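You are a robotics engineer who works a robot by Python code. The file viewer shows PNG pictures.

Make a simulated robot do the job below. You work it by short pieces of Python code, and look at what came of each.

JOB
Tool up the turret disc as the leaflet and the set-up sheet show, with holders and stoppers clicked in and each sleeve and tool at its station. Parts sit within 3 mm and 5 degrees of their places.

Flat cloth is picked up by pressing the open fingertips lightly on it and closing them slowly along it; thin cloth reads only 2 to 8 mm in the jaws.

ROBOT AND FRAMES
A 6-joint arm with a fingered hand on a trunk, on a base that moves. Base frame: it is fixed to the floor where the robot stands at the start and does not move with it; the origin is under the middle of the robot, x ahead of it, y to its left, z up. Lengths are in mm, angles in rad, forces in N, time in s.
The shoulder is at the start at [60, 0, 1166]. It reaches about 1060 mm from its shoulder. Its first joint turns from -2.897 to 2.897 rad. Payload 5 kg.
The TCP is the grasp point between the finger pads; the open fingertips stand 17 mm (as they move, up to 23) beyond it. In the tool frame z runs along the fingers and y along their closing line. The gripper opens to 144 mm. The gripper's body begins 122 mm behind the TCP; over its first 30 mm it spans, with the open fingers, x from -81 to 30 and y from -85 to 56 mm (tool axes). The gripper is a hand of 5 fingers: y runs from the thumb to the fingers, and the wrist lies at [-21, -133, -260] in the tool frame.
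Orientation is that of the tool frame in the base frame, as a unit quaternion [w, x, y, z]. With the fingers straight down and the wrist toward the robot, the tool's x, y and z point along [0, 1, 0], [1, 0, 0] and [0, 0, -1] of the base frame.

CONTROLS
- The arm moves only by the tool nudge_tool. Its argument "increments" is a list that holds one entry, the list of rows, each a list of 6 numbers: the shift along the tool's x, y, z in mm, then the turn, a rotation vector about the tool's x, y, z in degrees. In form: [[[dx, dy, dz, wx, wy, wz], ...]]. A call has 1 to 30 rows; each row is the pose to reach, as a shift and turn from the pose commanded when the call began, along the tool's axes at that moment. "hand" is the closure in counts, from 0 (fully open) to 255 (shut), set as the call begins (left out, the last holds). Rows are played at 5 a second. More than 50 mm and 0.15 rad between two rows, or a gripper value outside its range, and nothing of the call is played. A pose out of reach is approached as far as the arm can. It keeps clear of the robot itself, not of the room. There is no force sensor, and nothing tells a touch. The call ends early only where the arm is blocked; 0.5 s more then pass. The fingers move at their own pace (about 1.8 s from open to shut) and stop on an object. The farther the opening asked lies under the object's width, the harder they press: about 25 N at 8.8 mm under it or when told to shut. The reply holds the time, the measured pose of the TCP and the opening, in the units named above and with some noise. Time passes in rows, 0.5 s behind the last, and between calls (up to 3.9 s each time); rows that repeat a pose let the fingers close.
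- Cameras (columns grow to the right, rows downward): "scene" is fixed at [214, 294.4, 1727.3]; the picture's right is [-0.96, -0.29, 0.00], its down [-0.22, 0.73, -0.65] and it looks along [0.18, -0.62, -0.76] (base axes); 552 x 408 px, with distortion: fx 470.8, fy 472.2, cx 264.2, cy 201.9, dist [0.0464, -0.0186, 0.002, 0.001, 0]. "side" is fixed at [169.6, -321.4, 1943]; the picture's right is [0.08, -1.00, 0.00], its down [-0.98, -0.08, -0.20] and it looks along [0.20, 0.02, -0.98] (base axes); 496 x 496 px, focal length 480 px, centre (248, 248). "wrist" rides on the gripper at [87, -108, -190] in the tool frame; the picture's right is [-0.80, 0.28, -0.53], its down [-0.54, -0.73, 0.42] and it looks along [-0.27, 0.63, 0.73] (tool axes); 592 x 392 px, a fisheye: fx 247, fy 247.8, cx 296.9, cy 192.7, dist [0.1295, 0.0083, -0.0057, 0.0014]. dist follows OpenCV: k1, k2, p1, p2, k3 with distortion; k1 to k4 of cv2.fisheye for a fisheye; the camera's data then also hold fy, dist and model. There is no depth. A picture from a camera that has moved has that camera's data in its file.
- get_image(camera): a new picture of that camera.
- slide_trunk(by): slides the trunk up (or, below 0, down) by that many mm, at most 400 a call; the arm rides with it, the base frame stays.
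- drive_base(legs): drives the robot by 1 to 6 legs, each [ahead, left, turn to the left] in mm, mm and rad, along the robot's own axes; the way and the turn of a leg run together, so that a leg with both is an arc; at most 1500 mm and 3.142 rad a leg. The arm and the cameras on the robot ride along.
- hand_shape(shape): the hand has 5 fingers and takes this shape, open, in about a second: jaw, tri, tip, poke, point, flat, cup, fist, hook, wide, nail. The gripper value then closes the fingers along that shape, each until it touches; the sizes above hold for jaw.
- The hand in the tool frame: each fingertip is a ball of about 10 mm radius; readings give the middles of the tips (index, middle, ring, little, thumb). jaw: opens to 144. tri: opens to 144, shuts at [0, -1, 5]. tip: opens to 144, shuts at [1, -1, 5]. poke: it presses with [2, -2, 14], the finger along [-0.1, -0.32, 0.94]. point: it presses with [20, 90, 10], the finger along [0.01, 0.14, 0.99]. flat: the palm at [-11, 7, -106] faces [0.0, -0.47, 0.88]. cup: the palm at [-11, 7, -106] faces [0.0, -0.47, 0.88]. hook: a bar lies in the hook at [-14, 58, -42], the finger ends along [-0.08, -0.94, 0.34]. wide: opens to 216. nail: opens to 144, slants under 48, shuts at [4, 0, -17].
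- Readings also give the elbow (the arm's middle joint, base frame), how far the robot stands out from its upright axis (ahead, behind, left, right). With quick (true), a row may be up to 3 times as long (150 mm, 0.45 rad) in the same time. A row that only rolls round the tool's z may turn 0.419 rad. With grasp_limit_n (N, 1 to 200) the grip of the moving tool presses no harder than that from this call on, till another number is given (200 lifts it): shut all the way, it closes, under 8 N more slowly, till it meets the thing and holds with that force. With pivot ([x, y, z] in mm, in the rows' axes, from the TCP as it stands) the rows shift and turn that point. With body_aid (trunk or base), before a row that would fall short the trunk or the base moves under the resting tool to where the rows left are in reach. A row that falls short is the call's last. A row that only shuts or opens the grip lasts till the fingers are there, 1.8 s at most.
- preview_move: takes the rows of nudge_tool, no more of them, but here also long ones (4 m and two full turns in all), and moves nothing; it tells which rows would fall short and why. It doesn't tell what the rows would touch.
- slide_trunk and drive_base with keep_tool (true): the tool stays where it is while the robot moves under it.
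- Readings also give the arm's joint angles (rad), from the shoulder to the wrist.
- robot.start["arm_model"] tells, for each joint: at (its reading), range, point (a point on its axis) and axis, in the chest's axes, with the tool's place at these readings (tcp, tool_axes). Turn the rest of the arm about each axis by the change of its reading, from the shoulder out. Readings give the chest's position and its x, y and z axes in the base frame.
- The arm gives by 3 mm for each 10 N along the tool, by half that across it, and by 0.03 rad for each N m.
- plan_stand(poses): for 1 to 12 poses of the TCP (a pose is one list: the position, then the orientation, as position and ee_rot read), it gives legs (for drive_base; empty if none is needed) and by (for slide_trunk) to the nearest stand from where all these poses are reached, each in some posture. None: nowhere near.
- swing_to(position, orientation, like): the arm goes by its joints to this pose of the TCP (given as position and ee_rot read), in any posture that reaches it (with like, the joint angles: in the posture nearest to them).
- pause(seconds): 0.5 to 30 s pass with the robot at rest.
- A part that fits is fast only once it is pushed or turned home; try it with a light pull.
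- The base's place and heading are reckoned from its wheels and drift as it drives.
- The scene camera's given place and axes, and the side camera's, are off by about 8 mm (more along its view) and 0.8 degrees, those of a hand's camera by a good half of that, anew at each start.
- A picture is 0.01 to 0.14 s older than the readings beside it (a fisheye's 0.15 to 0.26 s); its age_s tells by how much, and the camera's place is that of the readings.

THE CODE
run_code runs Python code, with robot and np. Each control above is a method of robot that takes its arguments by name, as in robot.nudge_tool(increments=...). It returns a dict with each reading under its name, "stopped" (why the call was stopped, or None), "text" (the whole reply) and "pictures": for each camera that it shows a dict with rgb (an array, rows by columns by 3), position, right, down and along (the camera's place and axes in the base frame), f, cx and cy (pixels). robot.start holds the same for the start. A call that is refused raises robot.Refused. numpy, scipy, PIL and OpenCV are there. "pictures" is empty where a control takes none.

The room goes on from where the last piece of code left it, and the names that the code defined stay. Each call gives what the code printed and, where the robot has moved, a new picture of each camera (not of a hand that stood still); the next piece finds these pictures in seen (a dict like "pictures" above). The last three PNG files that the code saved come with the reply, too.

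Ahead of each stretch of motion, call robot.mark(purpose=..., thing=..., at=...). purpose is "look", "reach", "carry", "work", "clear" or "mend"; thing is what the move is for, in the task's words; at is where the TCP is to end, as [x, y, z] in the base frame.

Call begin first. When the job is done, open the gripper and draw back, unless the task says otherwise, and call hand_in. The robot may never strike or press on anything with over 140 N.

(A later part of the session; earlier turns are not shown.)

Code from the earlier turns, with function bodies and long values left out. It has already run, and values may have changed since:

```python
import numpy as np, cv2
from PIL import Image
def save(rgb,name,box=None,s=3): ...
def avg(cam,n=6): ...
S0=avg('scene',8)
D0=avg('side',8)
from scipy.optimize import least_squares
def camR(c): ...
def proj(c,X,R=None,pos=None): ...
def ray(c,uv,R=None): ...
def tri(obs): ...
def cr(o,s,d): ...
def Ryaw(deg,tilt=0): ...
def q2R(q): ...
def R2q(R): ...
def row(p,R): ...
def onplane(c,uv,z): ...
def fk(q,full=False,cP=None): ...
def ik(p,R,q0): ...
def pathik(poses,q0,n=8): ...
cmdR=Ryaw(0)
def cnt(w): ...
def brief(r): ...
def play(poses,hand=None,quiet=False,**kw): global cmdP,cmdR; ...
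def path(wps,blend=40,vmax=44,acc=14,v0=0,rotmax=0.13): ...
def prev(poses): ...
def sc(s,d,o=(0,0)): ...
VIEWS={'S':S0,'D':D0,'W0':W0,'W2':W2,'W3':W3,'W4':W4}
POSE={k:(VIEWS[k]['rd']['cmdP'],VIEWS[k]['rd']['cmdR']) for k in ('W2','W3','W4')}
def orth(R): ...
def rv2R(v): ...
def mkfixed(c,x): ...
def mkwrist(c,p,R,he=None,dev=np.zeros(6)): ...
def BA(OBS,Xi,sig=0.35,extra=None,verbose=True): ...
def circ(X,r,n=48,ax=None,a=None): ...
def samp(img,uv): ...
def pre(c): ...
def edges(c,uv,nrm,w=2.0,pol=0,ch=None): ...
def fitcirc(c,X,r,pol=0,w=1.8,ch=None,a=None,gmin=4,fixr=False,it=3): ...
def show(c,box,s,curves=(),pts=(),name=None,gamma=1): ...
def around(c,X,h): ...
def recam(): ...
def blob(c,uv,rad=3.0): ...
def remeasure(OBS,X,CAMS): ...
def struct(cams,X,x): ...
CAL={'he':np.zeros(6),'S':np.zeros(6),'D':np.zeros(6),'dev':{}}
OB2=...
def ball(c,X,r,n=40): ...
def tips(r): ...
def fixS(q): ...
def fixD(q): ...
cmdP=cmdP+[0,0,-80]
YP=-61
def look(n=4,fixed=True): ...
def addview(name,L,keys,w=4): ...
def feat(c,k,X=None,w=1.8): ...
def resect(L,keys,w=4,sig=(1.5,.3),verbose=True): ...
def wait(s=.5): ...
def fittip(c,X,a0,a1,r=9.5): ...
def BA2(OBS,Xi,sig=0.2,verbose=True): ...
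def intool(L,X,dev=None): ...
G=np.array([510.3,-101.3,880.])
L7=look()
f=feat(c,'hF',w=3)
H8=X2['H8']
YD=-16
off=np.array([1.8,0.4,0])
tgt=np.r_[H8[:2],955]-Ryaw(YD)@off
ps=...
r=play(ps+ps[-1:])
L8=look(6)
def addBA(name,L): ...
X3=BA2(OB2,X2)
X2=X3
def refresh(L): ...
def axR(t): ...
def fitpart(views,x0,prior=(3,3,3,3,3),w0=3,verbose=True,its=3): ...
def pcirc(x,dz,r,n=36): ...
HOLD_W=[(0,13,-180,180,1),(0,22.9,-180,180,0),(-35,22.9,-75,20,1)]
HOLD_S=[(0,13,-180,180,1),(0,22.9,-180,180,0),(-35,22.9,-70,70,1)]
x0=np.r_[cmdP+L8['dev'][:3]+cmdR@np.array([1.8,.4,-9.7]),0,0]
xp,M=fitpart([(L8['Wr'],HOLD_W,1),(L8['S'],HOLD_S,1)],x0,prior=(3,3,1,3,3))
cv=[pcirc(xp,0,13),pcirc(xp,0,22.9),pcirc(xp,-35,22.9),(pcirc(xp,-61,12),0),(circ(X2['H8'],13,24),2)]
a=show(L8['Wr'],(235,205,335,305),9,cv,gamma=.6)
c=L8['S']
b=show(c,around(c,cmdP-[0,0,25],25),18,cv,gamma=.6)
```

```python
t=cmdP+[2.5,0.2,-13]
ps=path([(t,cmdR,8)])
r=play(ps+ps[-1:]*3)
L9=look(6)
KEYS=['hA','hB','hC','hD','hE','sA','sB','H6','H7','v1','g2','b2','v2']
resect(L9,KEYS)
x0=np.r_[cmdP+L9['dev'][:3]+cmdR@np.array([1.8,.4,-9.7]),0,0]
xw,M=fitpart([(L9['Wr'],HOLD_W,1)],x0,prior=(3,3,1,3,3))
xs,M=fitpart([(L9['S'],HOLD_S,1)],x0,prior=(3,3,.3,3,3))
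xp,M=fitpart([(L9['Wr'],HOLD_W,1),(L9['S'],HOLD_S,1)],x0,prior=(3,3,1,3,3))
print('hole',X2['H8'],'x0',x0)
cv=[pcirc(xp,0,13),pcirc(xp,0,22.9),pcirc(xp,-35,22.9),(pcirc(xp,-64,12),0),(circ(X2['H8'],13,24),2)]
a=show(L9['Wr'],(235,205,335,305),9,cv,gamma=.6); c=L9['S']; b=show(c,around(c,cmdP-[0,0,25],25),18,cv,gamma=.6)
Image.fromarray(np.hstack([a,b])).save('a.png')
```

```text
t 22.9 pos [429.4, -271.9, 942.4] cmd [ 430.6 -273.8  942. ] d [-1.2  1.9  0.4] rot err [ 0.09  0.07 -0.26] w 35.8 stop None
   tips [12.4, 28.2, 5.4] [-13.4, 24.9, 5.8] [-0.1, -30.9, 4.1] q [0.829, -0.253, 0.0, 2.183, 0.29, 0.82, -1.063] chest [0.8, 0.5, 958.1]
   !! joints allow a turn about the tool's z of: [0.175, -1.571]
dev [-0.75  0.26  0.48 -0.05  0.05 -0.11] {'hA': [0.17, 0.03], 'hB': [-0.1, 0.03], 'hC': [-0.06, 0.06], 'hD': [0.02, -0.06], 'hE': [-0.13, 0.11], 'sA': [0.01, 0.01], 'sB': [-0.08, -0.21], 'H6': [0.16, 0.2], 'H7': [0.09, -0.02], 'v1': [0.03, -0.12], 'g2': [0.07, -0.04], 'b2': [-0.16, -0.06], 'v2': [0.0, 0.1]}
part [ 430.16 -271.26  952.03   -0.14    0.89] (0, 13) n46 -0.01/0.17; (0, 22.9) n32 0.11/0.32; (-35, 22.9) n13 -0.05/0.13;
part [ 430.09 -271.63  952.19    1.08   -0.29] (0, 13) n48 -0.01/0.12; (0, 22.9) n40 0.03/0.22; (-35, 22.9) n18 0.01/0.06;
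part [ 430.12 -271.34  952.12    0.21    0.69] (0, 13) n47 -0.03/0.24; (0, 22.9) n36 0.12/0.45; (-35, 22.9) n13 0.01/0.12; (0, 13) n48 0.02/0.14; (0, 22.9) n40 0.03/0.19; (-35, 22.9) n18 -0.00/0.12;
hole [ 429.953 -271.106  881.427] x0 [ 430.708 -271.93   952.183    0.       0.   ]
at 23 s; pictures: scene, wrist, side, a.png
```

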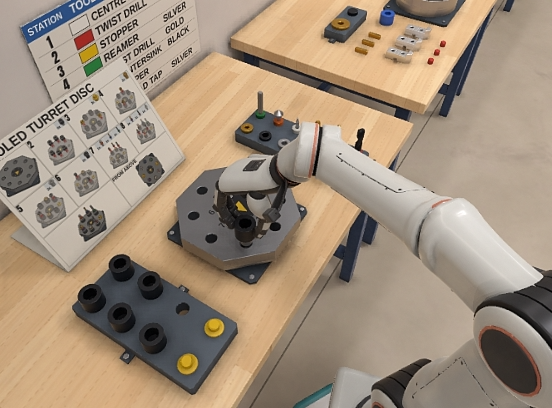

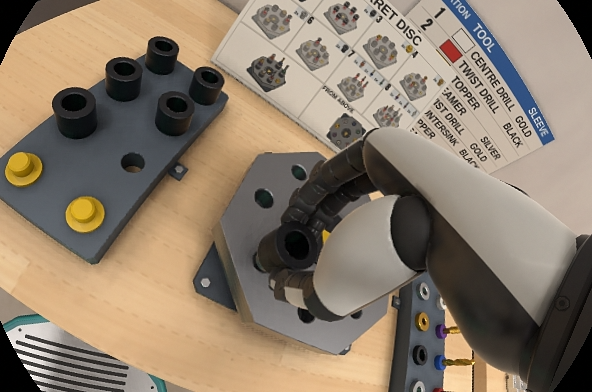

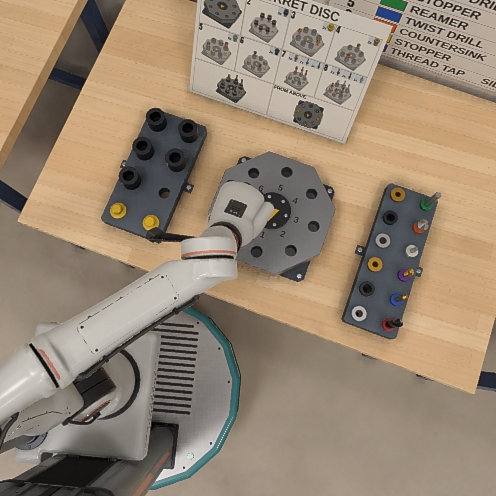

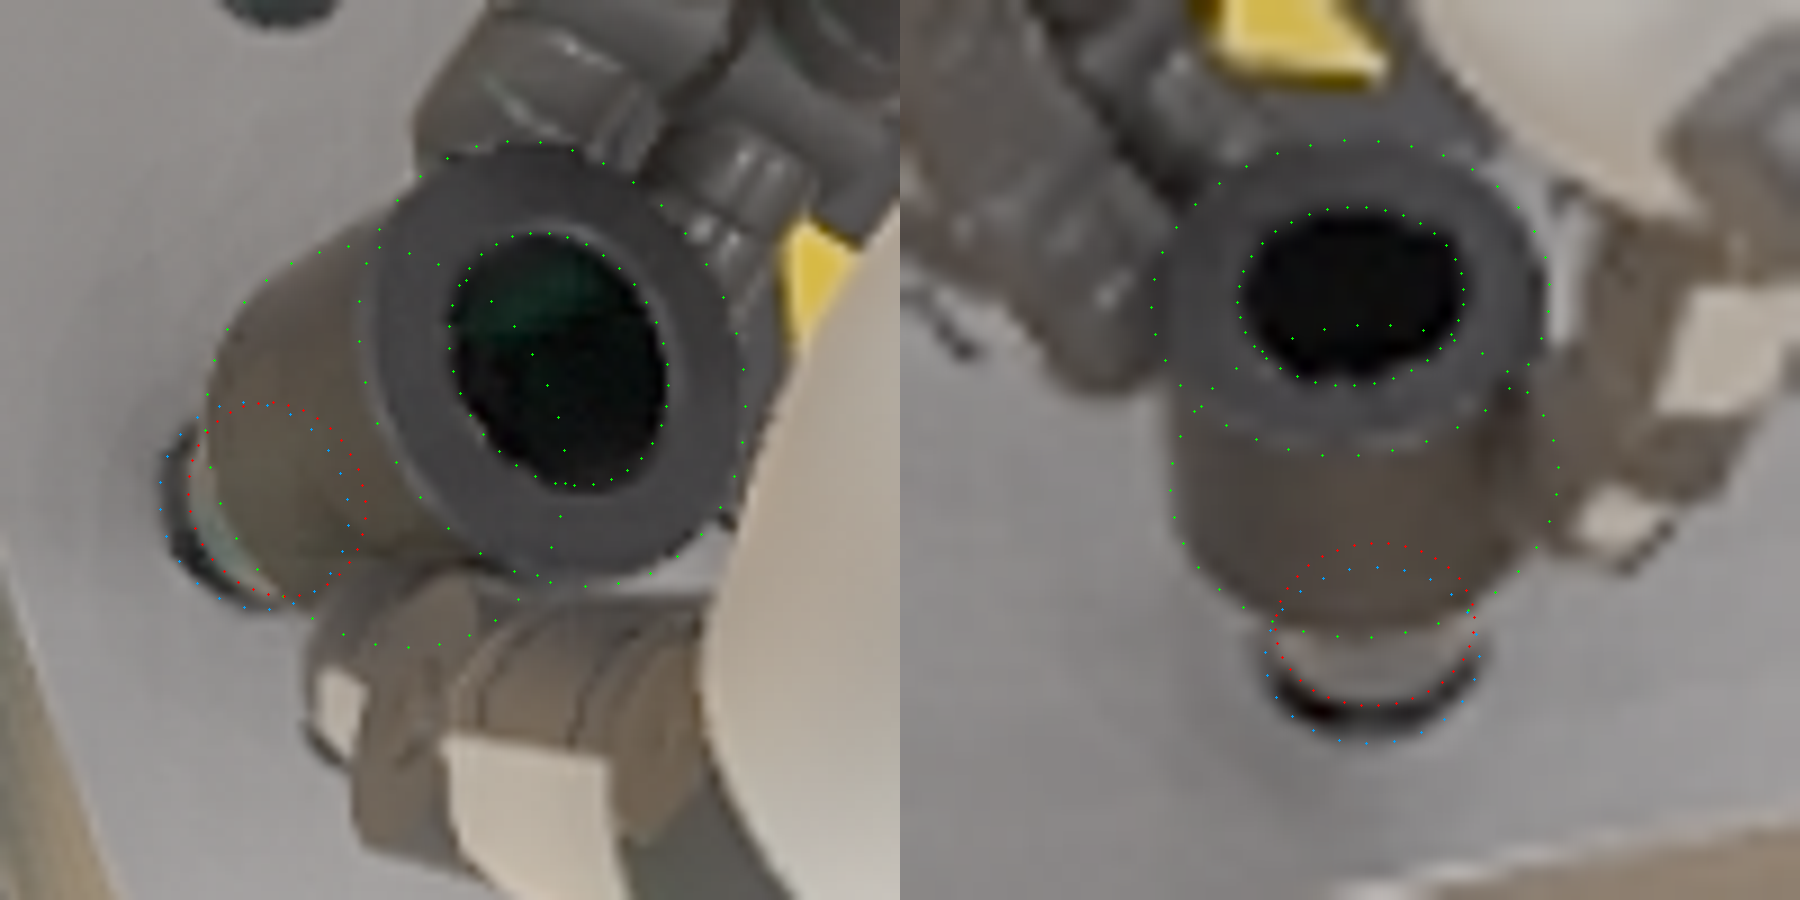

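```python
def partcheck(L,keys,zt=-9.7,name='a.png',off=(1.3,0),hole='H8'):
    resect(L,keys,verbose=False)
    x0=np.r_[cmdP+L['dev'][:3]+cmdR@np.array([off[0],off[1],zt]),0,0]
    xp,M=fitpart([(L['Wr'],HOLD_W,1),(L['S'],HOLD_S,1)],x0,prior=(3,3,3,3,3))
    print('dev',L['dev'].round(2),'in tool',intool(L,xp[:3]).round(2),'top-hole',(xp[:3]-X2[hole]).round(2))
    cv=[pcirc(xp,0,13),pcirc(xp,0,22.9),pcirc(xp,-35,22.9),(circ(X2[hole],13,24),2)]
    a=show(L['Wr'],(235,205,335,305),7,cv,gamma=.6); c=L['S']; b=show(c,around(c,cmdP-[0,0,20],25),14,cv,gamma=.6)
    Image.fromarray(np.hstack([a,b])).save(name); return xp
t=np.r_[cmdP[:2]+[0.1,0.1],907]
ps=path([(t,cmdR,5)])
r=play(ps+ps[-1:]*1)
L10=look(); xp=partcheck(L10,KEYS)
```

```text
t 24.8 pos [429.2, -272.0, 907.1] cmd [ 430.7 -273.7  907. ] d [-1.5  1.7  0.1] rot err [ 0.16 -0.02 -0.1 ] w 36.5 stop None
   tips [12.2, 26.7, 4.2] [-13.4, 24.9, 5.8] [-0.1, -32.0, 4.3] q [0.827, -0.216, 0.0, 2.238, 0.377, 0.728, -1.112] chest [0.4, 0.8, 958.3]
   !! joints allow a turn about the tool's z of: [0.175, -1.571]
part [ 430.73 -271.79  919.77    1.22    0.66] (0, 13) n48 -0.02/0.23; (0, 22.9) n38 -0.09/0.26; (-35, 22.9) n13 0.08/0.14; (0, 13) n48 -0.07/0.27; (0, 22.9) n44 -0.04/0.17; (-35, 22.9) n18 -0.10/0.06;
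dev [ 0.16 -0.28  2.89  0.03  0.08 -0.06] in tool [ 2.07 -0.73 -9.88] top-hole [ 0.78 -0.69 38.34]
at 25 s; pictures: scene, wrist, side, a.png
```

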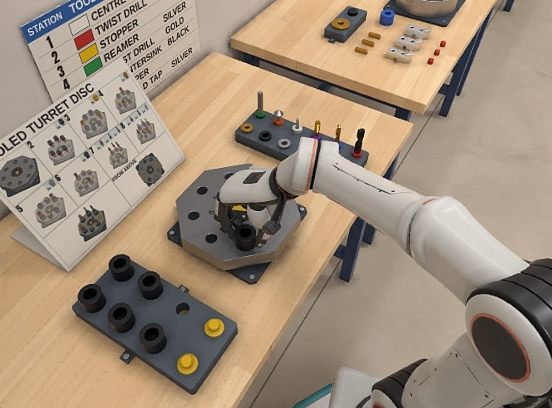

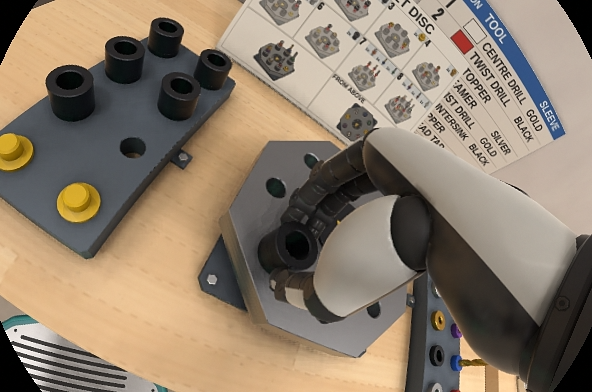

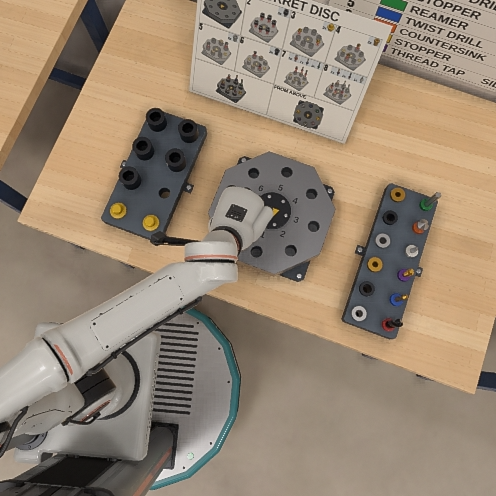

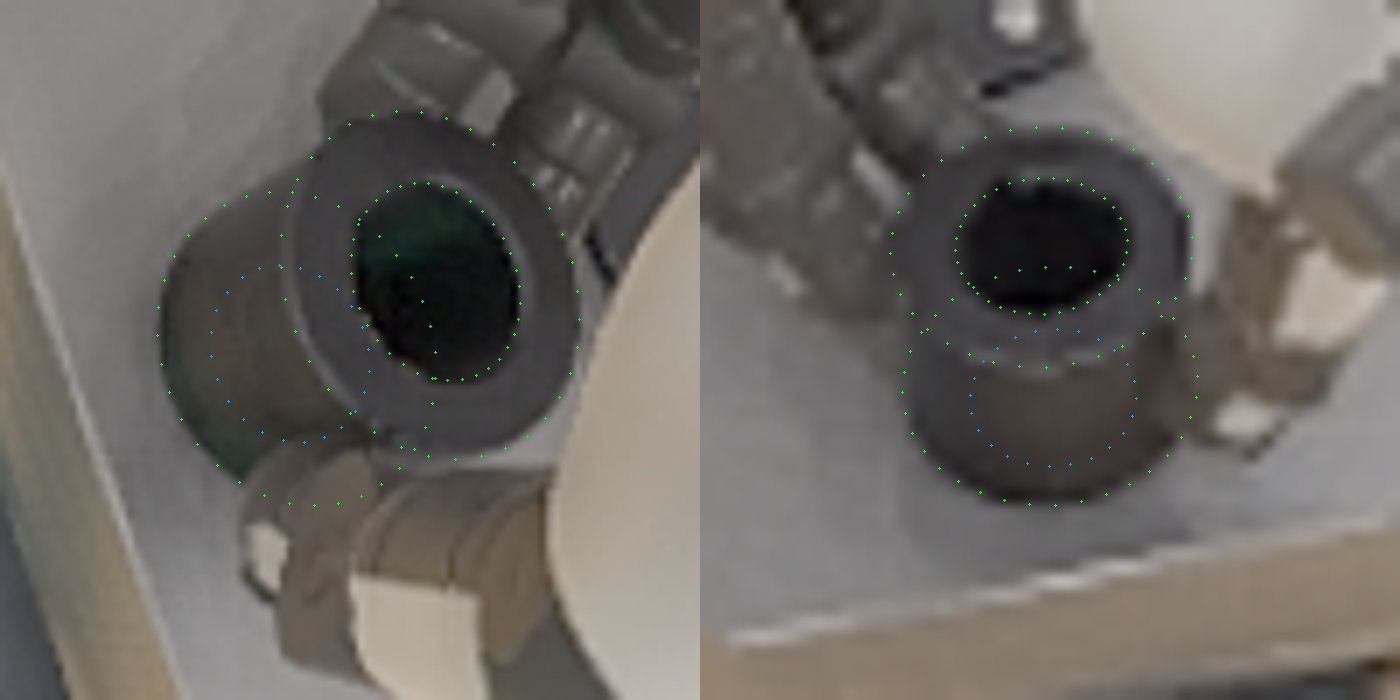

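```python
robot.mark(purpose='work',thing='click the holder in at station 8',at=[float(cmdP[0]),float(cmdP[1]),905])
t=np.r_[cmdP[:2],900]
ps=path([(t,cmdR,2.5)])
r=play(ps+ps[-1:]*2)
L11=look(); xp=partcheck(L11,KEYS)
```

```text
t 25.9 pos [430.6, -273.7, 908.6] cmd [ 430.7 -273.7  900. ] d [-0.1  0.   8.6] rot err [ 0.05 -0.25 -0.17] w 36.5 stop None
   tips [12.2, 26.7, 4.2] [-13.2, 23.7, 5.2] [-0.1, -32.0, 4.3] q [0.829, -0.216, 0.0, 2.241, 0.384, 0.723, -1.117] chest [-0.7, -0.0, 958.3]
   !! joints allow a turn about the tool's z of: [0.175, -1.571]
part [ 430.3  -271.18  918.78    0.68   -0.25] (0, 13) n48 0.01/0.25; (0, 22.9) n40 -0.00/0.23; (-35, 22.9) n13 0.02/0.13; (0, 13) n48 -0.01/0.21; (0, 22.9) n45 -0.14/0.25; (-35, 22.9) n19 0.16/0.06;
dev [ 0.31 -0.14  7.61 -0.07 -0.45 -0.13] in tool [  2.38  -1.32 -11.18] top-hole [ 0.34 -0.07 37.35]
at 26 s; pictures: scene, wrist, side, a.png
```

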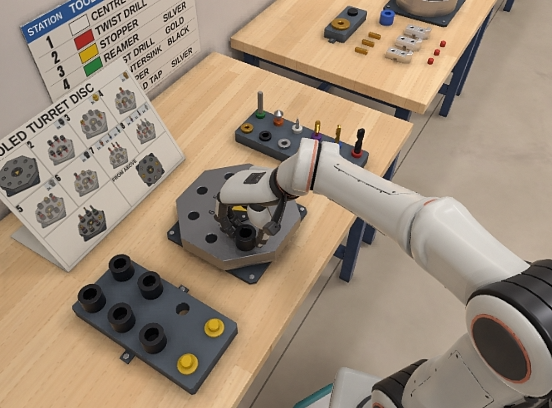

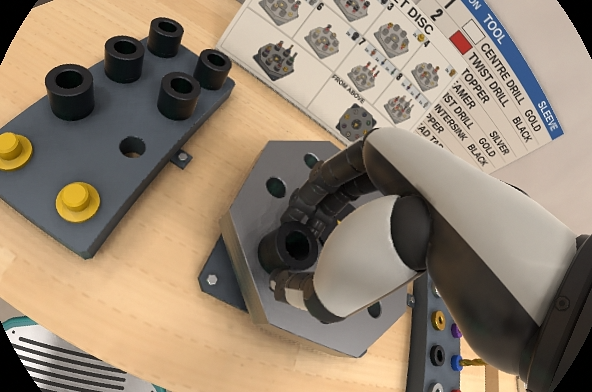

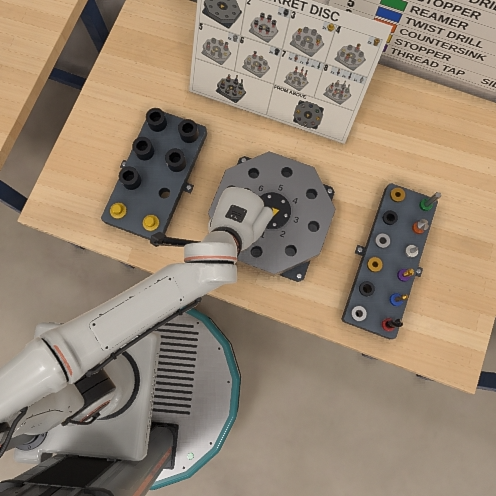

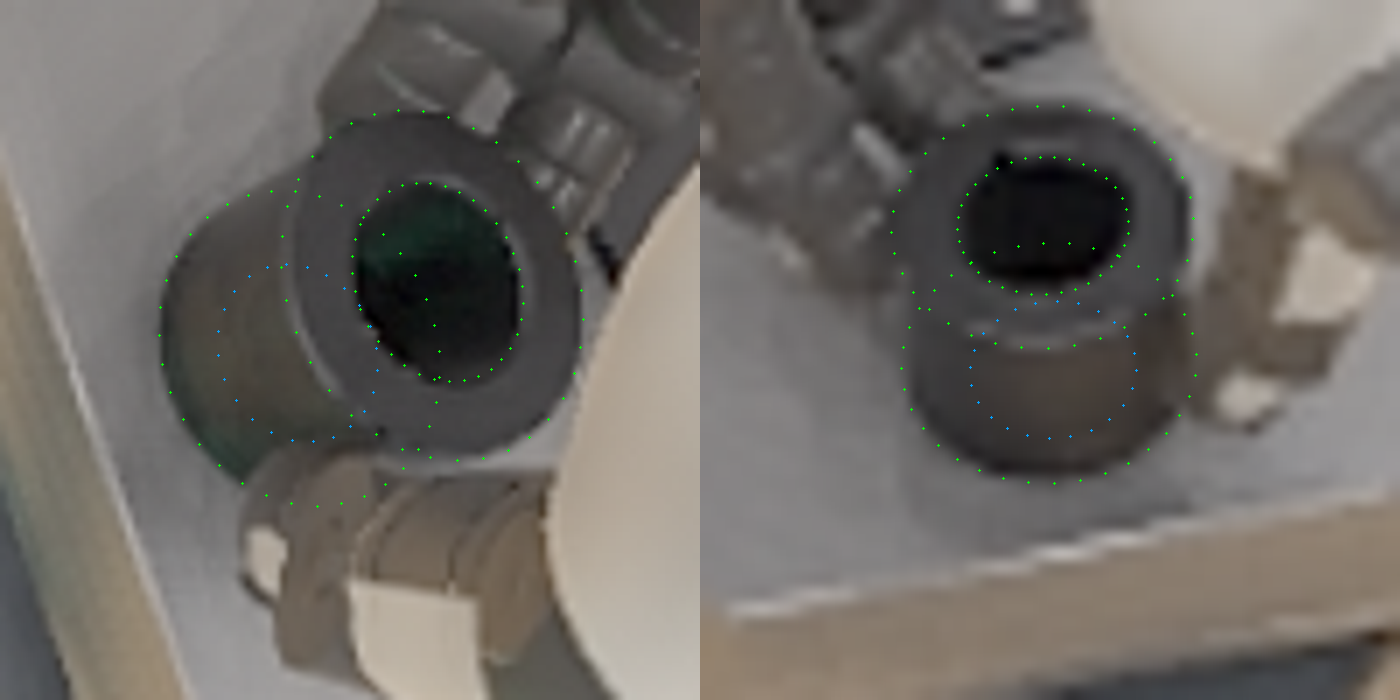

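```python
CAMS=recam()
Hc=np.mean([X2['H%d'%i] for i in range(1,9)],0); print(Hc)
def patch(c,C,z,h=11,st=.5):
    g=np.arange(-h,h,st); xx,yy=np.meshgrid(g,g)
    P=np.c_[C[0]+xx.ravel(),C[1]+yy.ravel(),np.full(xx.size,z)]
    from scipy.ndimage import gaussian_filter
    v=samp(pre(c),proj(c,P)).mean(-1).reshape(xx.shape); v=gaussian_filter(v,2)-gaussian_filter(v,8); return (v-v.mean())/v.std()
for i in (1,2,7,8,6):
    C=Hc+(X2['H%d'%i]-Hc)*0.60
    o=[]
    for a,b in (('S','D'),('W2','D'),('W2','S'),('W3','D')):
        zs=np.arange(878,887,.1); cc=[(patch(CAMS[a],C,z)*patch(CAMS[b],C,z)).mean() for z in zs]; o.append((round(zs[np.argmax(cc)],1),round(max(cc),2)))
    print(i,np.array(o).tolist())
for L in (L10,L11):
  for nm in ('S','Wr'):
    xp,M=fitpart([(L[nm],HOLD_S[:2],1)],np.r_[X2['H8']+[0,0,37],0,0],prior=(.01,.01,5,.01,.01))
for nm in ('S','D','W2','W6'):
    xp,M=fitpart([(CAMS[nm],HOLD_S[:2],1)],np.r_[X2['hF'],0,0],prior=(.01,.01,5,.01,.01),verbose=False)
    xq,M=fitpart([(CAMS[nm],HOLD_S[2:],1)],np.r_[X2['hF'],0,0],prior=(.01,.01,5,.01,.01),verbose=False); print(nm,xp[2],xq[2]-35)
# empty tray hole
for nm in ('S','D','Wr'):
    xq,M=fitpart([(L11[nm],[(0,13,-180,180,0)],1)],np.r_[X2['hF']-[0,0,36],0,0],prior=(.01,.01,5,.01,.01))
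```

```text
[ 479.91  -360.118  881.378]
1 [[883.0, 0.94], [882.8, 0.97], [882.9, 0.95], [883.0, 0.97]]
2 [[883.7, 0.94], [882.3, 0.97], [882.9, 0.92], [883.4, 0.81]]
7 [[883.1, 0.97], [882.8, 0.97], [882.9, 0.97], [882.8, 0.97]]
8 [[882.8, 0.93], [882.7, 0.96], [882.8, 0.94], [882.7, 0.97]]
6 [[882.8, 0.92], [883.0, 0.9], [882.9, 0.86], [882.5, 0.96]]
part [ 429.95 -271.11  920.44    0.      0.  ] (0, 13) n48 -0.01/0.26; (0, 22.9) n44 -0.00/0.21;
part [ 429.95 -271.11  921.01    0.      0.  ] (0, 13) n48 0.11/0.37; (0, 22.9) n42 0.36/0.41;
part [ 429.95 -271.11  919.89   -0.     -0.  ] (0, 13) n48 -0.02/0.21; (0, 22.9) n45 -0.06/0.22;
part [ 429.96 -271.1   918.89    0.     -0.  ] (0, 13) n47 -0.01/0.35; (0, 22.9) n38 0.14/0.35;
S 889.5283218346061 853.5962819630554
D 890.364282601648 854.6712660553418
W2 889.5419266997256 853.7077933118928
W6 889.6203365782844 853.6077507145293
part [ 511.62 -100.88  851.83   -0.     -0.  ] (0, 13) n48 -0.35/0.10;
part [ 511.62 -100.88  851.65    0.     -0.  ] (0, 13) n48 -0.21/0.10;
part [ 511.62 -100.88  851.98    0.     -0.  ] (0, 13) n47 -0.60/0.23;
at 26 s; pictures: none, as the robot has not moved
```

```python
def topz(L,hole,z0=37.6):
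    o=[]
    for nm in ('S','Wr'):
        xp,M=fitpart([(L[nm],HOLD_S[:2],1)],np.r_[X2[hole]+[0,0,z0],0,0],prior=(.01,.01,5,.01,.01),verbose=False); o.append(round(xp[2],2))
    print('top z (scene, wrist)',o)
t=np.r_[cmdP[:2],911.5]
ps=path([(t,cmdR,4)])
r=play(ps+ps[-1:]*2)
L12=look(); xp=partcheck(L12,KEYS); topz(L12,'H8')
```

```text
t 27.2 pos [429.6, -272.9, 908.7] cmd [ 430.7 -273.7  911.5] d [-1.1  0.8 -2.8] rot err [ 0.    0.   -0.26] w 35.3 stop None
   tips [12.2, 26.7, 4.2] [-13.1, 25.9, 4.5] [-0.1, -32.0, 4.3] q [0.827, -0.22, 0.0, 2.236, 0.37, 0.731, -1.108] chest [0.2, -0.8, 957.8]
   !! joints allow a turn about the tool's z of: [0.175, -1.571]
part [ 430.04 -270.52  920.28    0.35    0.29] (0, 13) n48 0.06/0.25; (0, 22.9) n40 -0.02/0.27; (-35, 22.9) n13 -0.03/0.09; (0, 13) n48 0.02/0.10; (0, 22.9) n44 -0.09/0.21; (-35, 22.9) n18 0.01/0.08;
dev [-0.02  0.05 -1.72 -0.08  0.01 -0.11] in tool [  2.83  -1.47 -10.5 ] top-hole [ 0.08  0.59 38.85]
top z (scene, wrist) [np.float64(919.99), np.float64(919.54)]
at 27 s; pictures: scene, wrist, side, a.png
```

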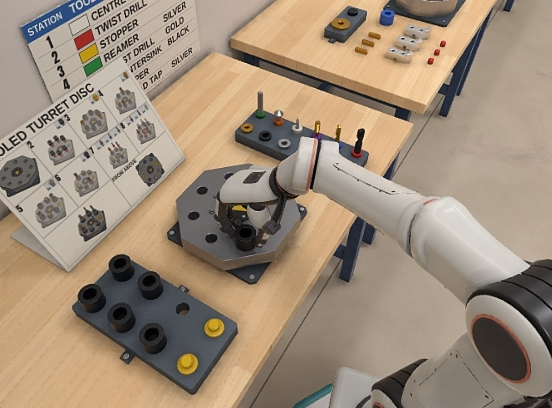

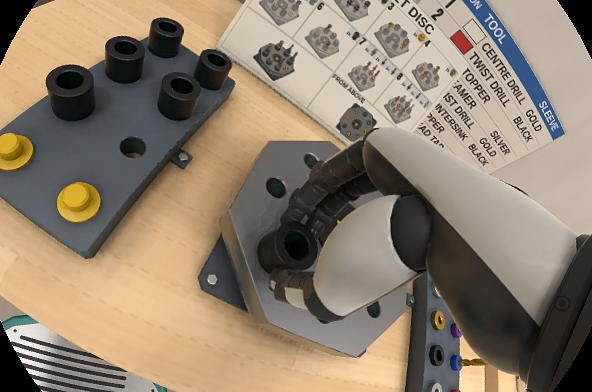

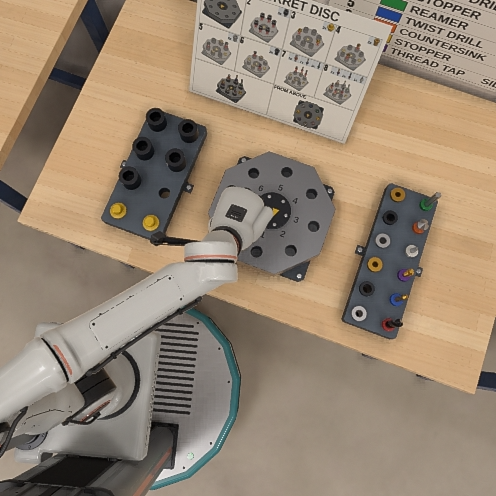

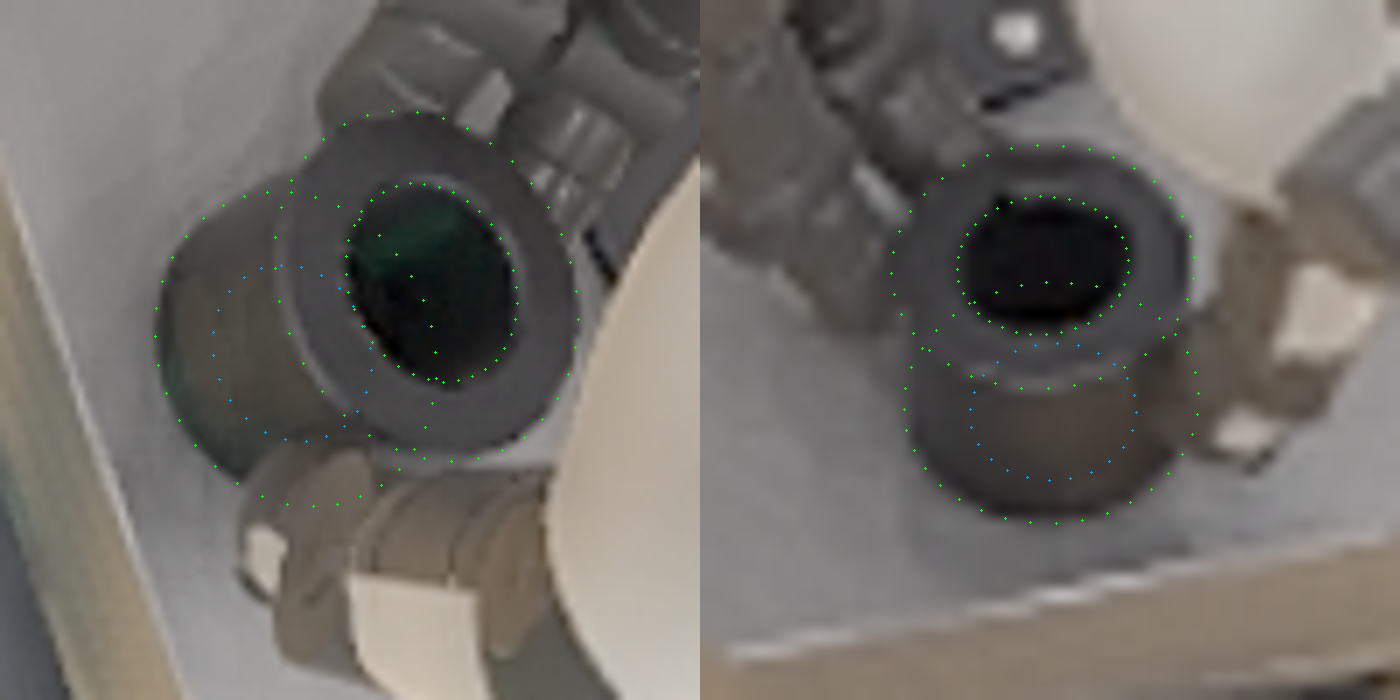

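```python
t=np.r_[cmdP[:2],914]
r=play([(t,cmdR)]*3)
L13=look(); xp=partcheck(L13,KEYS); topz(L13,'H8')
```

```text
t 27.9 pos [429.7, -272.8, 909.1] cmd [ 430.7 -273.7  914. ] d [-1.   0.9 -4.9] rot err [ 0.    0.   -0.26] w 35.1 stop None
   tips [12.2, 26.7, 4.2] [-13.1, 25.9, 4.5] [-0.1, -32.0, 4.3] q [0.827, -0.22, 0.0, 2.236, 0.367, 0.733, -1.107] chest [0.3, -1.0, 957.7]
   !! joints allow a turn about the tool's z of: [0.175, -1.571]
part [ 430.14 -270.98  919.9     0.49    0.04] (0, 13) n45 0.07/0.20; (0, 22.9) n40 -0.10/0.18; (-35, 22.9) n13 -0.03/0.19; (0, 13) n48 -0.02/0.14; (0, 22.9) n44 -0.04/0.19; (-35, 22.9) n18 -0.03/0.07;
dev [-0.09 -0.16 -3.71 -0.01  0.08 -0.06] in tool [ 2.64 -1.24 -9.61] top-hole [ 0.19  0.13 38.47]
top z (scene, wrist) [np.float64(920.06), np.float64(919.91)]
at 28 s; pictures: scene, wrist, side, a.png
```

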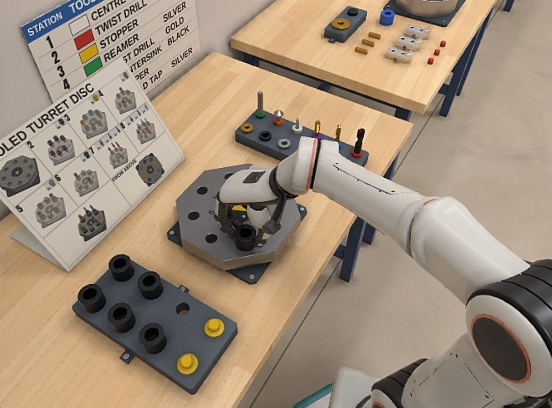

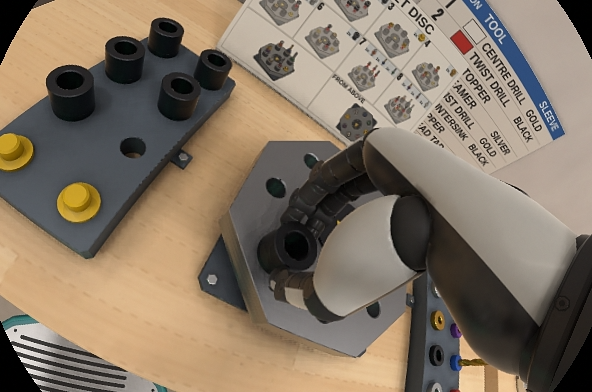

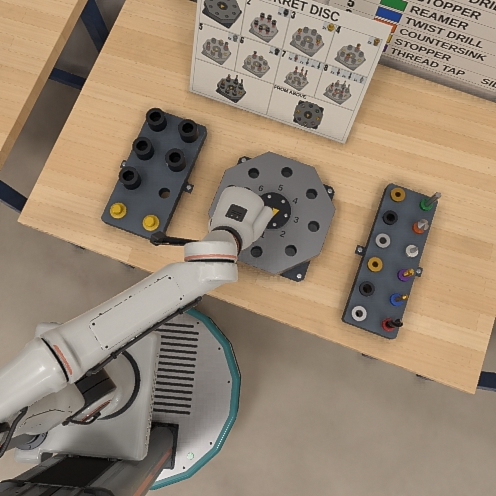

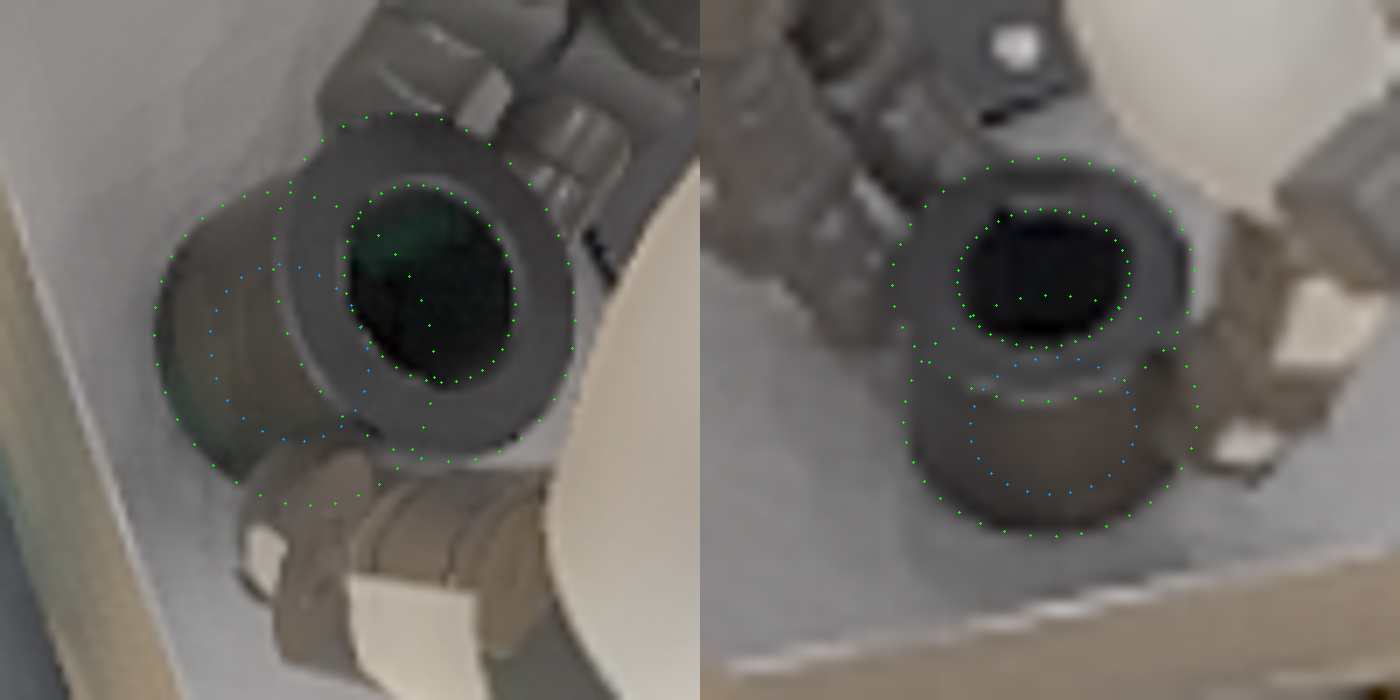

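```python
_feat=feat
def feat(c,k,X=None,w=1.8):
    X=X2[k] if X is None else X
    if k[0]=='K': return fitcirc(c,X,13,pol=1,w=w)
    if k[0]=='T': return fitcirc(c,X,13.3,pol=0,w=w)
    return _feat(c,k,X,w)
LIVE={'hA','hB','hC','hD','hE','sA','sB','g1','b1','v1','g2','b2','v2'}|{'H%d'%i for i in range(1,8)}|{'K8'}
X2['K8']=X2['H8']+[0,0,38.2]
# hand silhouette in the wrist picture: features behind it are left out
HANDPOLY=np.array([(283,215),(283,190),(305,165),(360,125),(400,120),(592,225),(592,392),(500,385),(430,330),(410,300),(335,338),(262,318),(252,280),(252,245)],np.int32)
def visible(L,keys=None):
    out=[]
    for k in sorted(LIVE if keys is None else keys):
        u=proj(L['W'],circ(X2[k],13 if k[0]!='s' else 19,12))
        if (u[:,0]<4).any() or (u[:,0]>588).any() or (u[:,1]<4).any() or (u[:,1]>388).any() or (np.hypot(u[:,0]-297,u[:,1]-193)>325).any(): continue
        if any(cv2.pointPolygonTest(HANDPOLY,(float(a),float(b)),False)>0 for a,b in u): continue
        out.append(k)
    return out
def fl(p): return [float(round(v,1)) for v in p]
def release(thing,w,z=None,limit=None):
    robot.mark(purpose='clear',thing=thing,at=fl(np.r_[cmdP[:2],cmdP[2]+40]))
    t=cmdP.copy()
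    if z is not None: t[2]=z
    return play([(t,cmdR)]*2,hand=cnt(w))
def fetch(k,thing,yaw,zg,ztrav,off=(0,.5),w=None,xy=None):
    R=Ryaw(yaw); xy=X2[k][:2] if xy is None else xy
    G=np.r_[xy,zg]-R@np.r_[off,0]
    robot.mark(purpose='reach',thing=thing,at=fl(G))
    ps=path([(np.r_[cmdP[:2],ztrav],cmdR,30),(np.r_[G[:2],ztrav],R),(np.r_[G[:2],zg+22],R,25),(G,R,10)],blend=[14,30,5])
    return play(ps,hand=None if w is None else cnt(w))
def shut(lo,hi,**kw):
    r=play([(cmdP.copy(),cmdR)],hand=255,**kw)
    assert lo<r['gripper_width']<hi,'unexpected opening'
    return r
def carry(xy,thing,yaw,zend,ztrav,off,zseat,lift=36,settle=3):
    R=Ryaw(yaw); T=np.r_[xy,zend]-R@np.r_[off,0]
    robot.mark(purpose='carry',thing=thing,at=fl(np.r_[T[:2],zseat]))
    ps=path([(cmdP+[0,0,lift],cmdR,14),(np.r_[cmdP[:2],ztrav],cmdR,35),(np.r_[T[:2],ztrav],R),(np.r_[T[:2],zend+8],R,22),(T,R,6)],blend=[4,30,22,3])
    return play(ps+ps[-1:]*settle)
SHK=[(-64,12,-45,30,-1)]
def measure_holder(hole,zt=-9.7,useS=True,shank=True):
    L=look(5); resect(L,visible(L))
    x0=np.r_[cmdP+L['dev'][:3]+cmdR@np.array([0,0,zt]),0,0]
    xw,M=fitpart([(L['Wr'],HOLD_W+(SHK if shank else []),1)],x0,prior=(3,3,.7,1,1),w0=4)
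    xp=xw
    if useS: xp,M=fitpart([(L['Wr'],HOLD_W+(SHK if shank else []),1),(L['S'],HOLD_S+(SHK if shank else []),1)],xw,prior=(3,3,.7,1,1),w0=2)
    tip=xp[:3]+axR(xp[3:])@[0,0,-64]
    print('in tool',intool(L,xp[:3]).round(2),'top-hole',(xp[:3]-X2[hole]).round(2),'tip-hole',(tip-X2[hole]).round(2))
    cv=[pcirc(xp,0,13),pcirc(xp,0,22.9),pcirc(xp,-35,22.9),(pcirc(xp,-64,12),0),(circ(X2[hole],13,24),2)]
    a=show(L['Wr'],(235,205,335,305),7,cv,gamma=.6); c=L['S']; b=show(c,around(c,cmdP-[0,0,20],25),14,cv,gamma=.6)
    Image.fromarray(np.hstack([a,b])).save('a.png'); L['xp']=xp; L['tip']=tip; return L
def grasp_offset(k):
    L=look(3,False); LIVE.discard(k); resect(L,visible(L),verbose=False)
    xw,M=fitpart([(L['Wr'],HOLD_W,1)],np.r_[X2[k],0,0],prior=(2,2,.3,.5,.5),verbose=False)
    o=intool(L,xw[:3]); print('grasp dev',L['dev'].round(2),'moved',(xw[:3]-X2[k]).round(2),'in tool',o.round(2)); return o
release('holder at station 8',63,z=910)
fetch('hD','second holder',YP,880,950)
shut(31,42); o=grasp_offset('hD')
carry(X2['H4'][:2],'holder for station 4',YD,943,975,(o[0]-.5,o[1]-.3),909.7)
L=measure_holder('H4',zt=o[2])
```

```text
t 28.8 pos [430.7, -273.4, 909.6] cmd [ 430.7 -273.7  910. ] d [ 0.   0.3 -0.4] rot err [ 0.    0.   -0.26] w 42.4 stop None
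   tips [12.1, 32.1, 5.3] [-13.1, 28.9, 5.7] [0.1, -35.8, 5.2] q [0.827, -0.218, 0.0, 2.236, 0.372, 0.73, -1.108] chest [0.2, -0.7, 957.9]
   !! joints allow a turn about the tool's z of: [0.175, -1.571]
t 32.1 pos [588.1, -120.3, 877.0] cmd [ 588.4 -122.1  880. ] d [-0.3  1.8 -3. ] rot err [ 0.08  0.14 -0.04] w 62.1 stop None
   tips [13.6, 40.7, 6.4] [-12.7, 41.3, 5.9] [0.1, -43.2, 4.8] q [0.033, 0.082, 0.0, 2.007, -1.025, 0.988, 1.23] chest [1.0, 0.5, 957.6]
   !! joints allow a turn about the tool's z of: [2.967, -0.524]
t 34.6 pos [587.7, -120.2, 876.9] cmd [ 588.4 -122.1  880. ] d [-0.7  1.9 -3.1] rot err [ 0.08  0.14 -0.04] w 38.0 stop None
   tips [12.7, 28.0, 4.6] [-12.6, 28.2, 5.4] [0.9, -28.8, 4.1] q [0.033, 0.08, 0.0, 2.009, -1.026, 0.986, 1.232] chest [1.1, 0.5, 957.6]
   !! joints allow a turn about the tool's z of: [3.142, -0.524]
grasp dev [ 0.01 -0.18 -2.24  0.32  0.28  0.18] moved [ 0.38 -0.72  0.04] in tool [  0.04   1.06 -11.9 ]
t 39.1 pos [531.0, -447.7, 940.5] cmd [ 529.2 -448.5  943. ] d [ 1.8  0.8 -2.5] rot err [-0.09 -0.07 -0.1 ] w 38.0 stop None
   tips [12.7, 28.0, 4.6] [-13.2, 28.4, 5.0] [0.9, -28.8, 4.1] q [0.911, 0.295, 0.0, 1.574, 0.281, 0.923, -1.157] chest [0.6, -0.3, 957.3]
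   !! joints allow a turn about the tool's z of: [2.618, -1.396]
dev [ 1.58 -0.87 -1.35 -0.12  0.14  0.08] {'H3': [-0.01, -0.48], 'H5': [0.42, 0.22], 'H6': [-0.02, -0.01], 'H7': [-0.17, 0.0], 'K8': [-0.21, 0.14], 'hB': [0.25, 0.11], 'v1': [-0.09, -0.15]}
part [ 531.73 -449.35  953.33    0.46    0.35] (0, 13) n47 -0.01/0.15; (0, 22.9) n40 0.00/0.23; (-35, 22.9) n13 -0.06/0.15; (-64, 12) n10 0.00/0.09;
part [ 532.21 -450.04  952.      0.7     0.28] (0, 13) n47 -0.17/0.17; (0, 22.9) n41 -0.10/0.32; (-35, 22.9) n13 -0.10/0.17; (-64, 12) n10 0.01/0.15; (0, 13) n48 0.01/0.12; (0, 22.9) n42 0.05/0.26; (-35, 22.9) n19 -0.20/0.13; (-64, 12) n10 -0.12/0.06;
in tool [ -0.3    1.51 -10.34] top-hole [ 2.37 -0.89 70.65] tip-hole [ 2.06 -0.11  6.65]
at 39 s; pictures: scene, wrist, side, a.png
```

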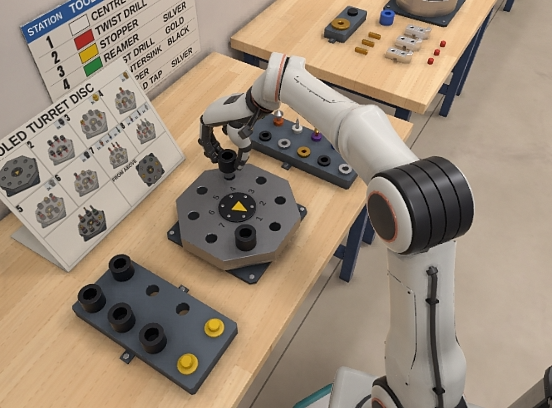

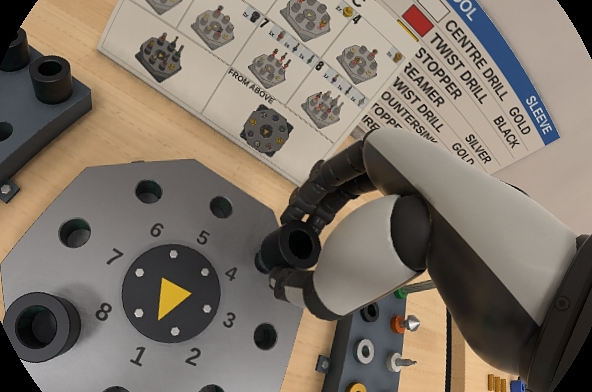

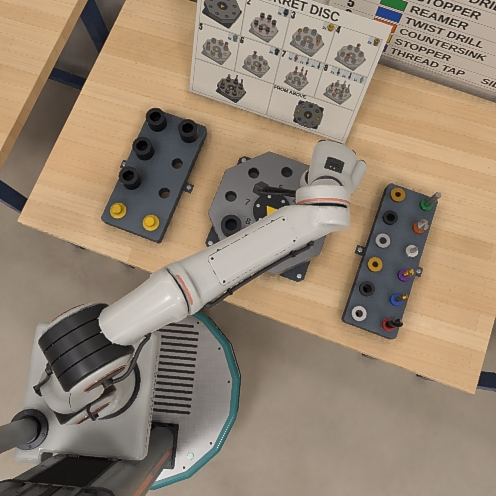

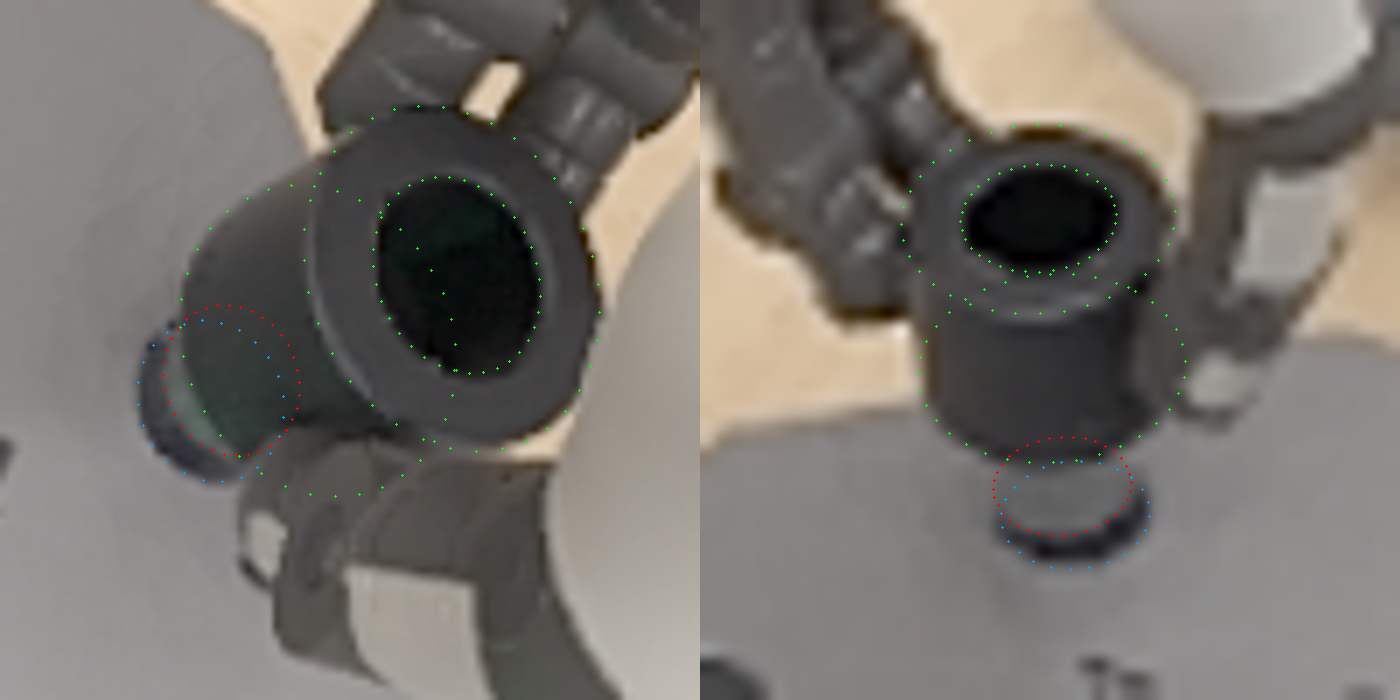

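```python
def insert_click(L,hole,thing,seat=38.4,press=9.5,pull=3.8,corr=None):
    xp=L['xp']; e=(0.6*L['tip']+0.4*xp[:3]-X2[hole])[:2] if corr is None else -np.array(corr)
    assert np.linalg.norm(e)<5
    xy=cmdP[:2]-e; zn=cmdP[2]-(xp[2]-X2[hole][2]-seat); z0=cmdP[2]; R=cmdR
    print('correction',(-e).round(2),'neutral z',round(zn,1))
    rows=[(np.r_[xy,z0-.5],R)] if np.linalg.norm(e)>.8 else []
    rows+=[(np.r_[xy,z0-d],R) for d in (2,5,9,14)]
    r=play(rows)
    assert r['position'][2]-cmdP[2]<4,'resists'
    robot.mark(purpose='work',thing='click in the '+thing,at=fl(np.r_[xy,zn]))
    ps=path([(np.r_[xy,zn+1],R,7),(np.r_[xy,zn-press],R,3.5)],blend=1)
    r=play(ps+ps[-1:])
    r=play([(np.r_[xy,zn-2],R)]+[(np.r_[xy,zn+pull],R)]*3)
    return zn
def check_holder(hole):
    L=look(4); resect(L,visible(L),sig=(3,.4),verbose=False); print('dev',L['dev'].round(2)); topz(L,hole); return L
def release(thing,w,z=None,**kw):
    robot.mark(purpose='clear',thing=thing,at=fl(np.r_[cmdP[:2],cmdP[2]+40]))
    t=cmdP.copy()
    if z is not None: t[2]=z
    return play([(t,cmdR)]*(1 if z is None else 3),hand=cnt(w),**kw)
zn=insert_click(L,'H4','holder at station 4')
LIVE.discard('H4'); Lc=check_holder('H4')
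```

```text
correction [-2.18  0.43] neutral z 910.8
t 40.5 pos [528.7, -448.7, 929.1] cmd [ 527.  -448.1  929. ] d [ 1.7 -0.6  0.1] rot err [-0.11 -0.23 -0.1 ] w 38.0 stop None
   tips [12.7, 28.0, 4.6] [-13.2, 28.4, 5.0] [0.9, -28.8, 4.1] q [0.915, 0.302, 0.0, 1.602, 0.311, 0.892, -1.178] chest [0.7, -0.3, 957.3]
   !! joints allow a turn about the tool's z of: [2.618, -1.396]
t 42.0 pos [526.9, -447.7, 905.7] cmd [ 527.  -448.1  901.3] d [-0.1  0.4  4.4] rot err [-0.18 -0.14 -0.1 ] w 38.1 stop None
   tips [12.6, 29.3, 5.0] [-13.2, 28.4, 5.0] [0.9, -28.8, 4.1] q [0.913, 0.318, 0.0, 1.63, 0.347, 0.843, -1.196] chest [1.4, -0.1, 958.4]
   !! joints allow a turn about the tool's z of: [0.349, -1.396]
t 43.0 pos [528.1, -447.8, 907.6] cmd [ 527.  -448.1  914.6] d [ 1.1  0.3 -7. ] rot err [ 0.09  0.07 -0.1 ] w 35.9 stop None
   tips [12.6, 30.6, 6.3] [-13.0, 28.9, 6.0] [0.1, -29.2, 4.3] q [0.915, 0.314, 0.0, 1.628, 0.337, 0.857, -1.192] chest [1.6, -1.0, 958.6]
   !! joints allow a turn about the tool's z of: [2.618, -1.396]
dev [ 1.2  -0.49 -6.22  0.09  0.46  0.11]
top z (scene, wrist) [np.float64(919.58), np.float64(919.85)]
at 43 s; pictures: scene, wrist, side
```

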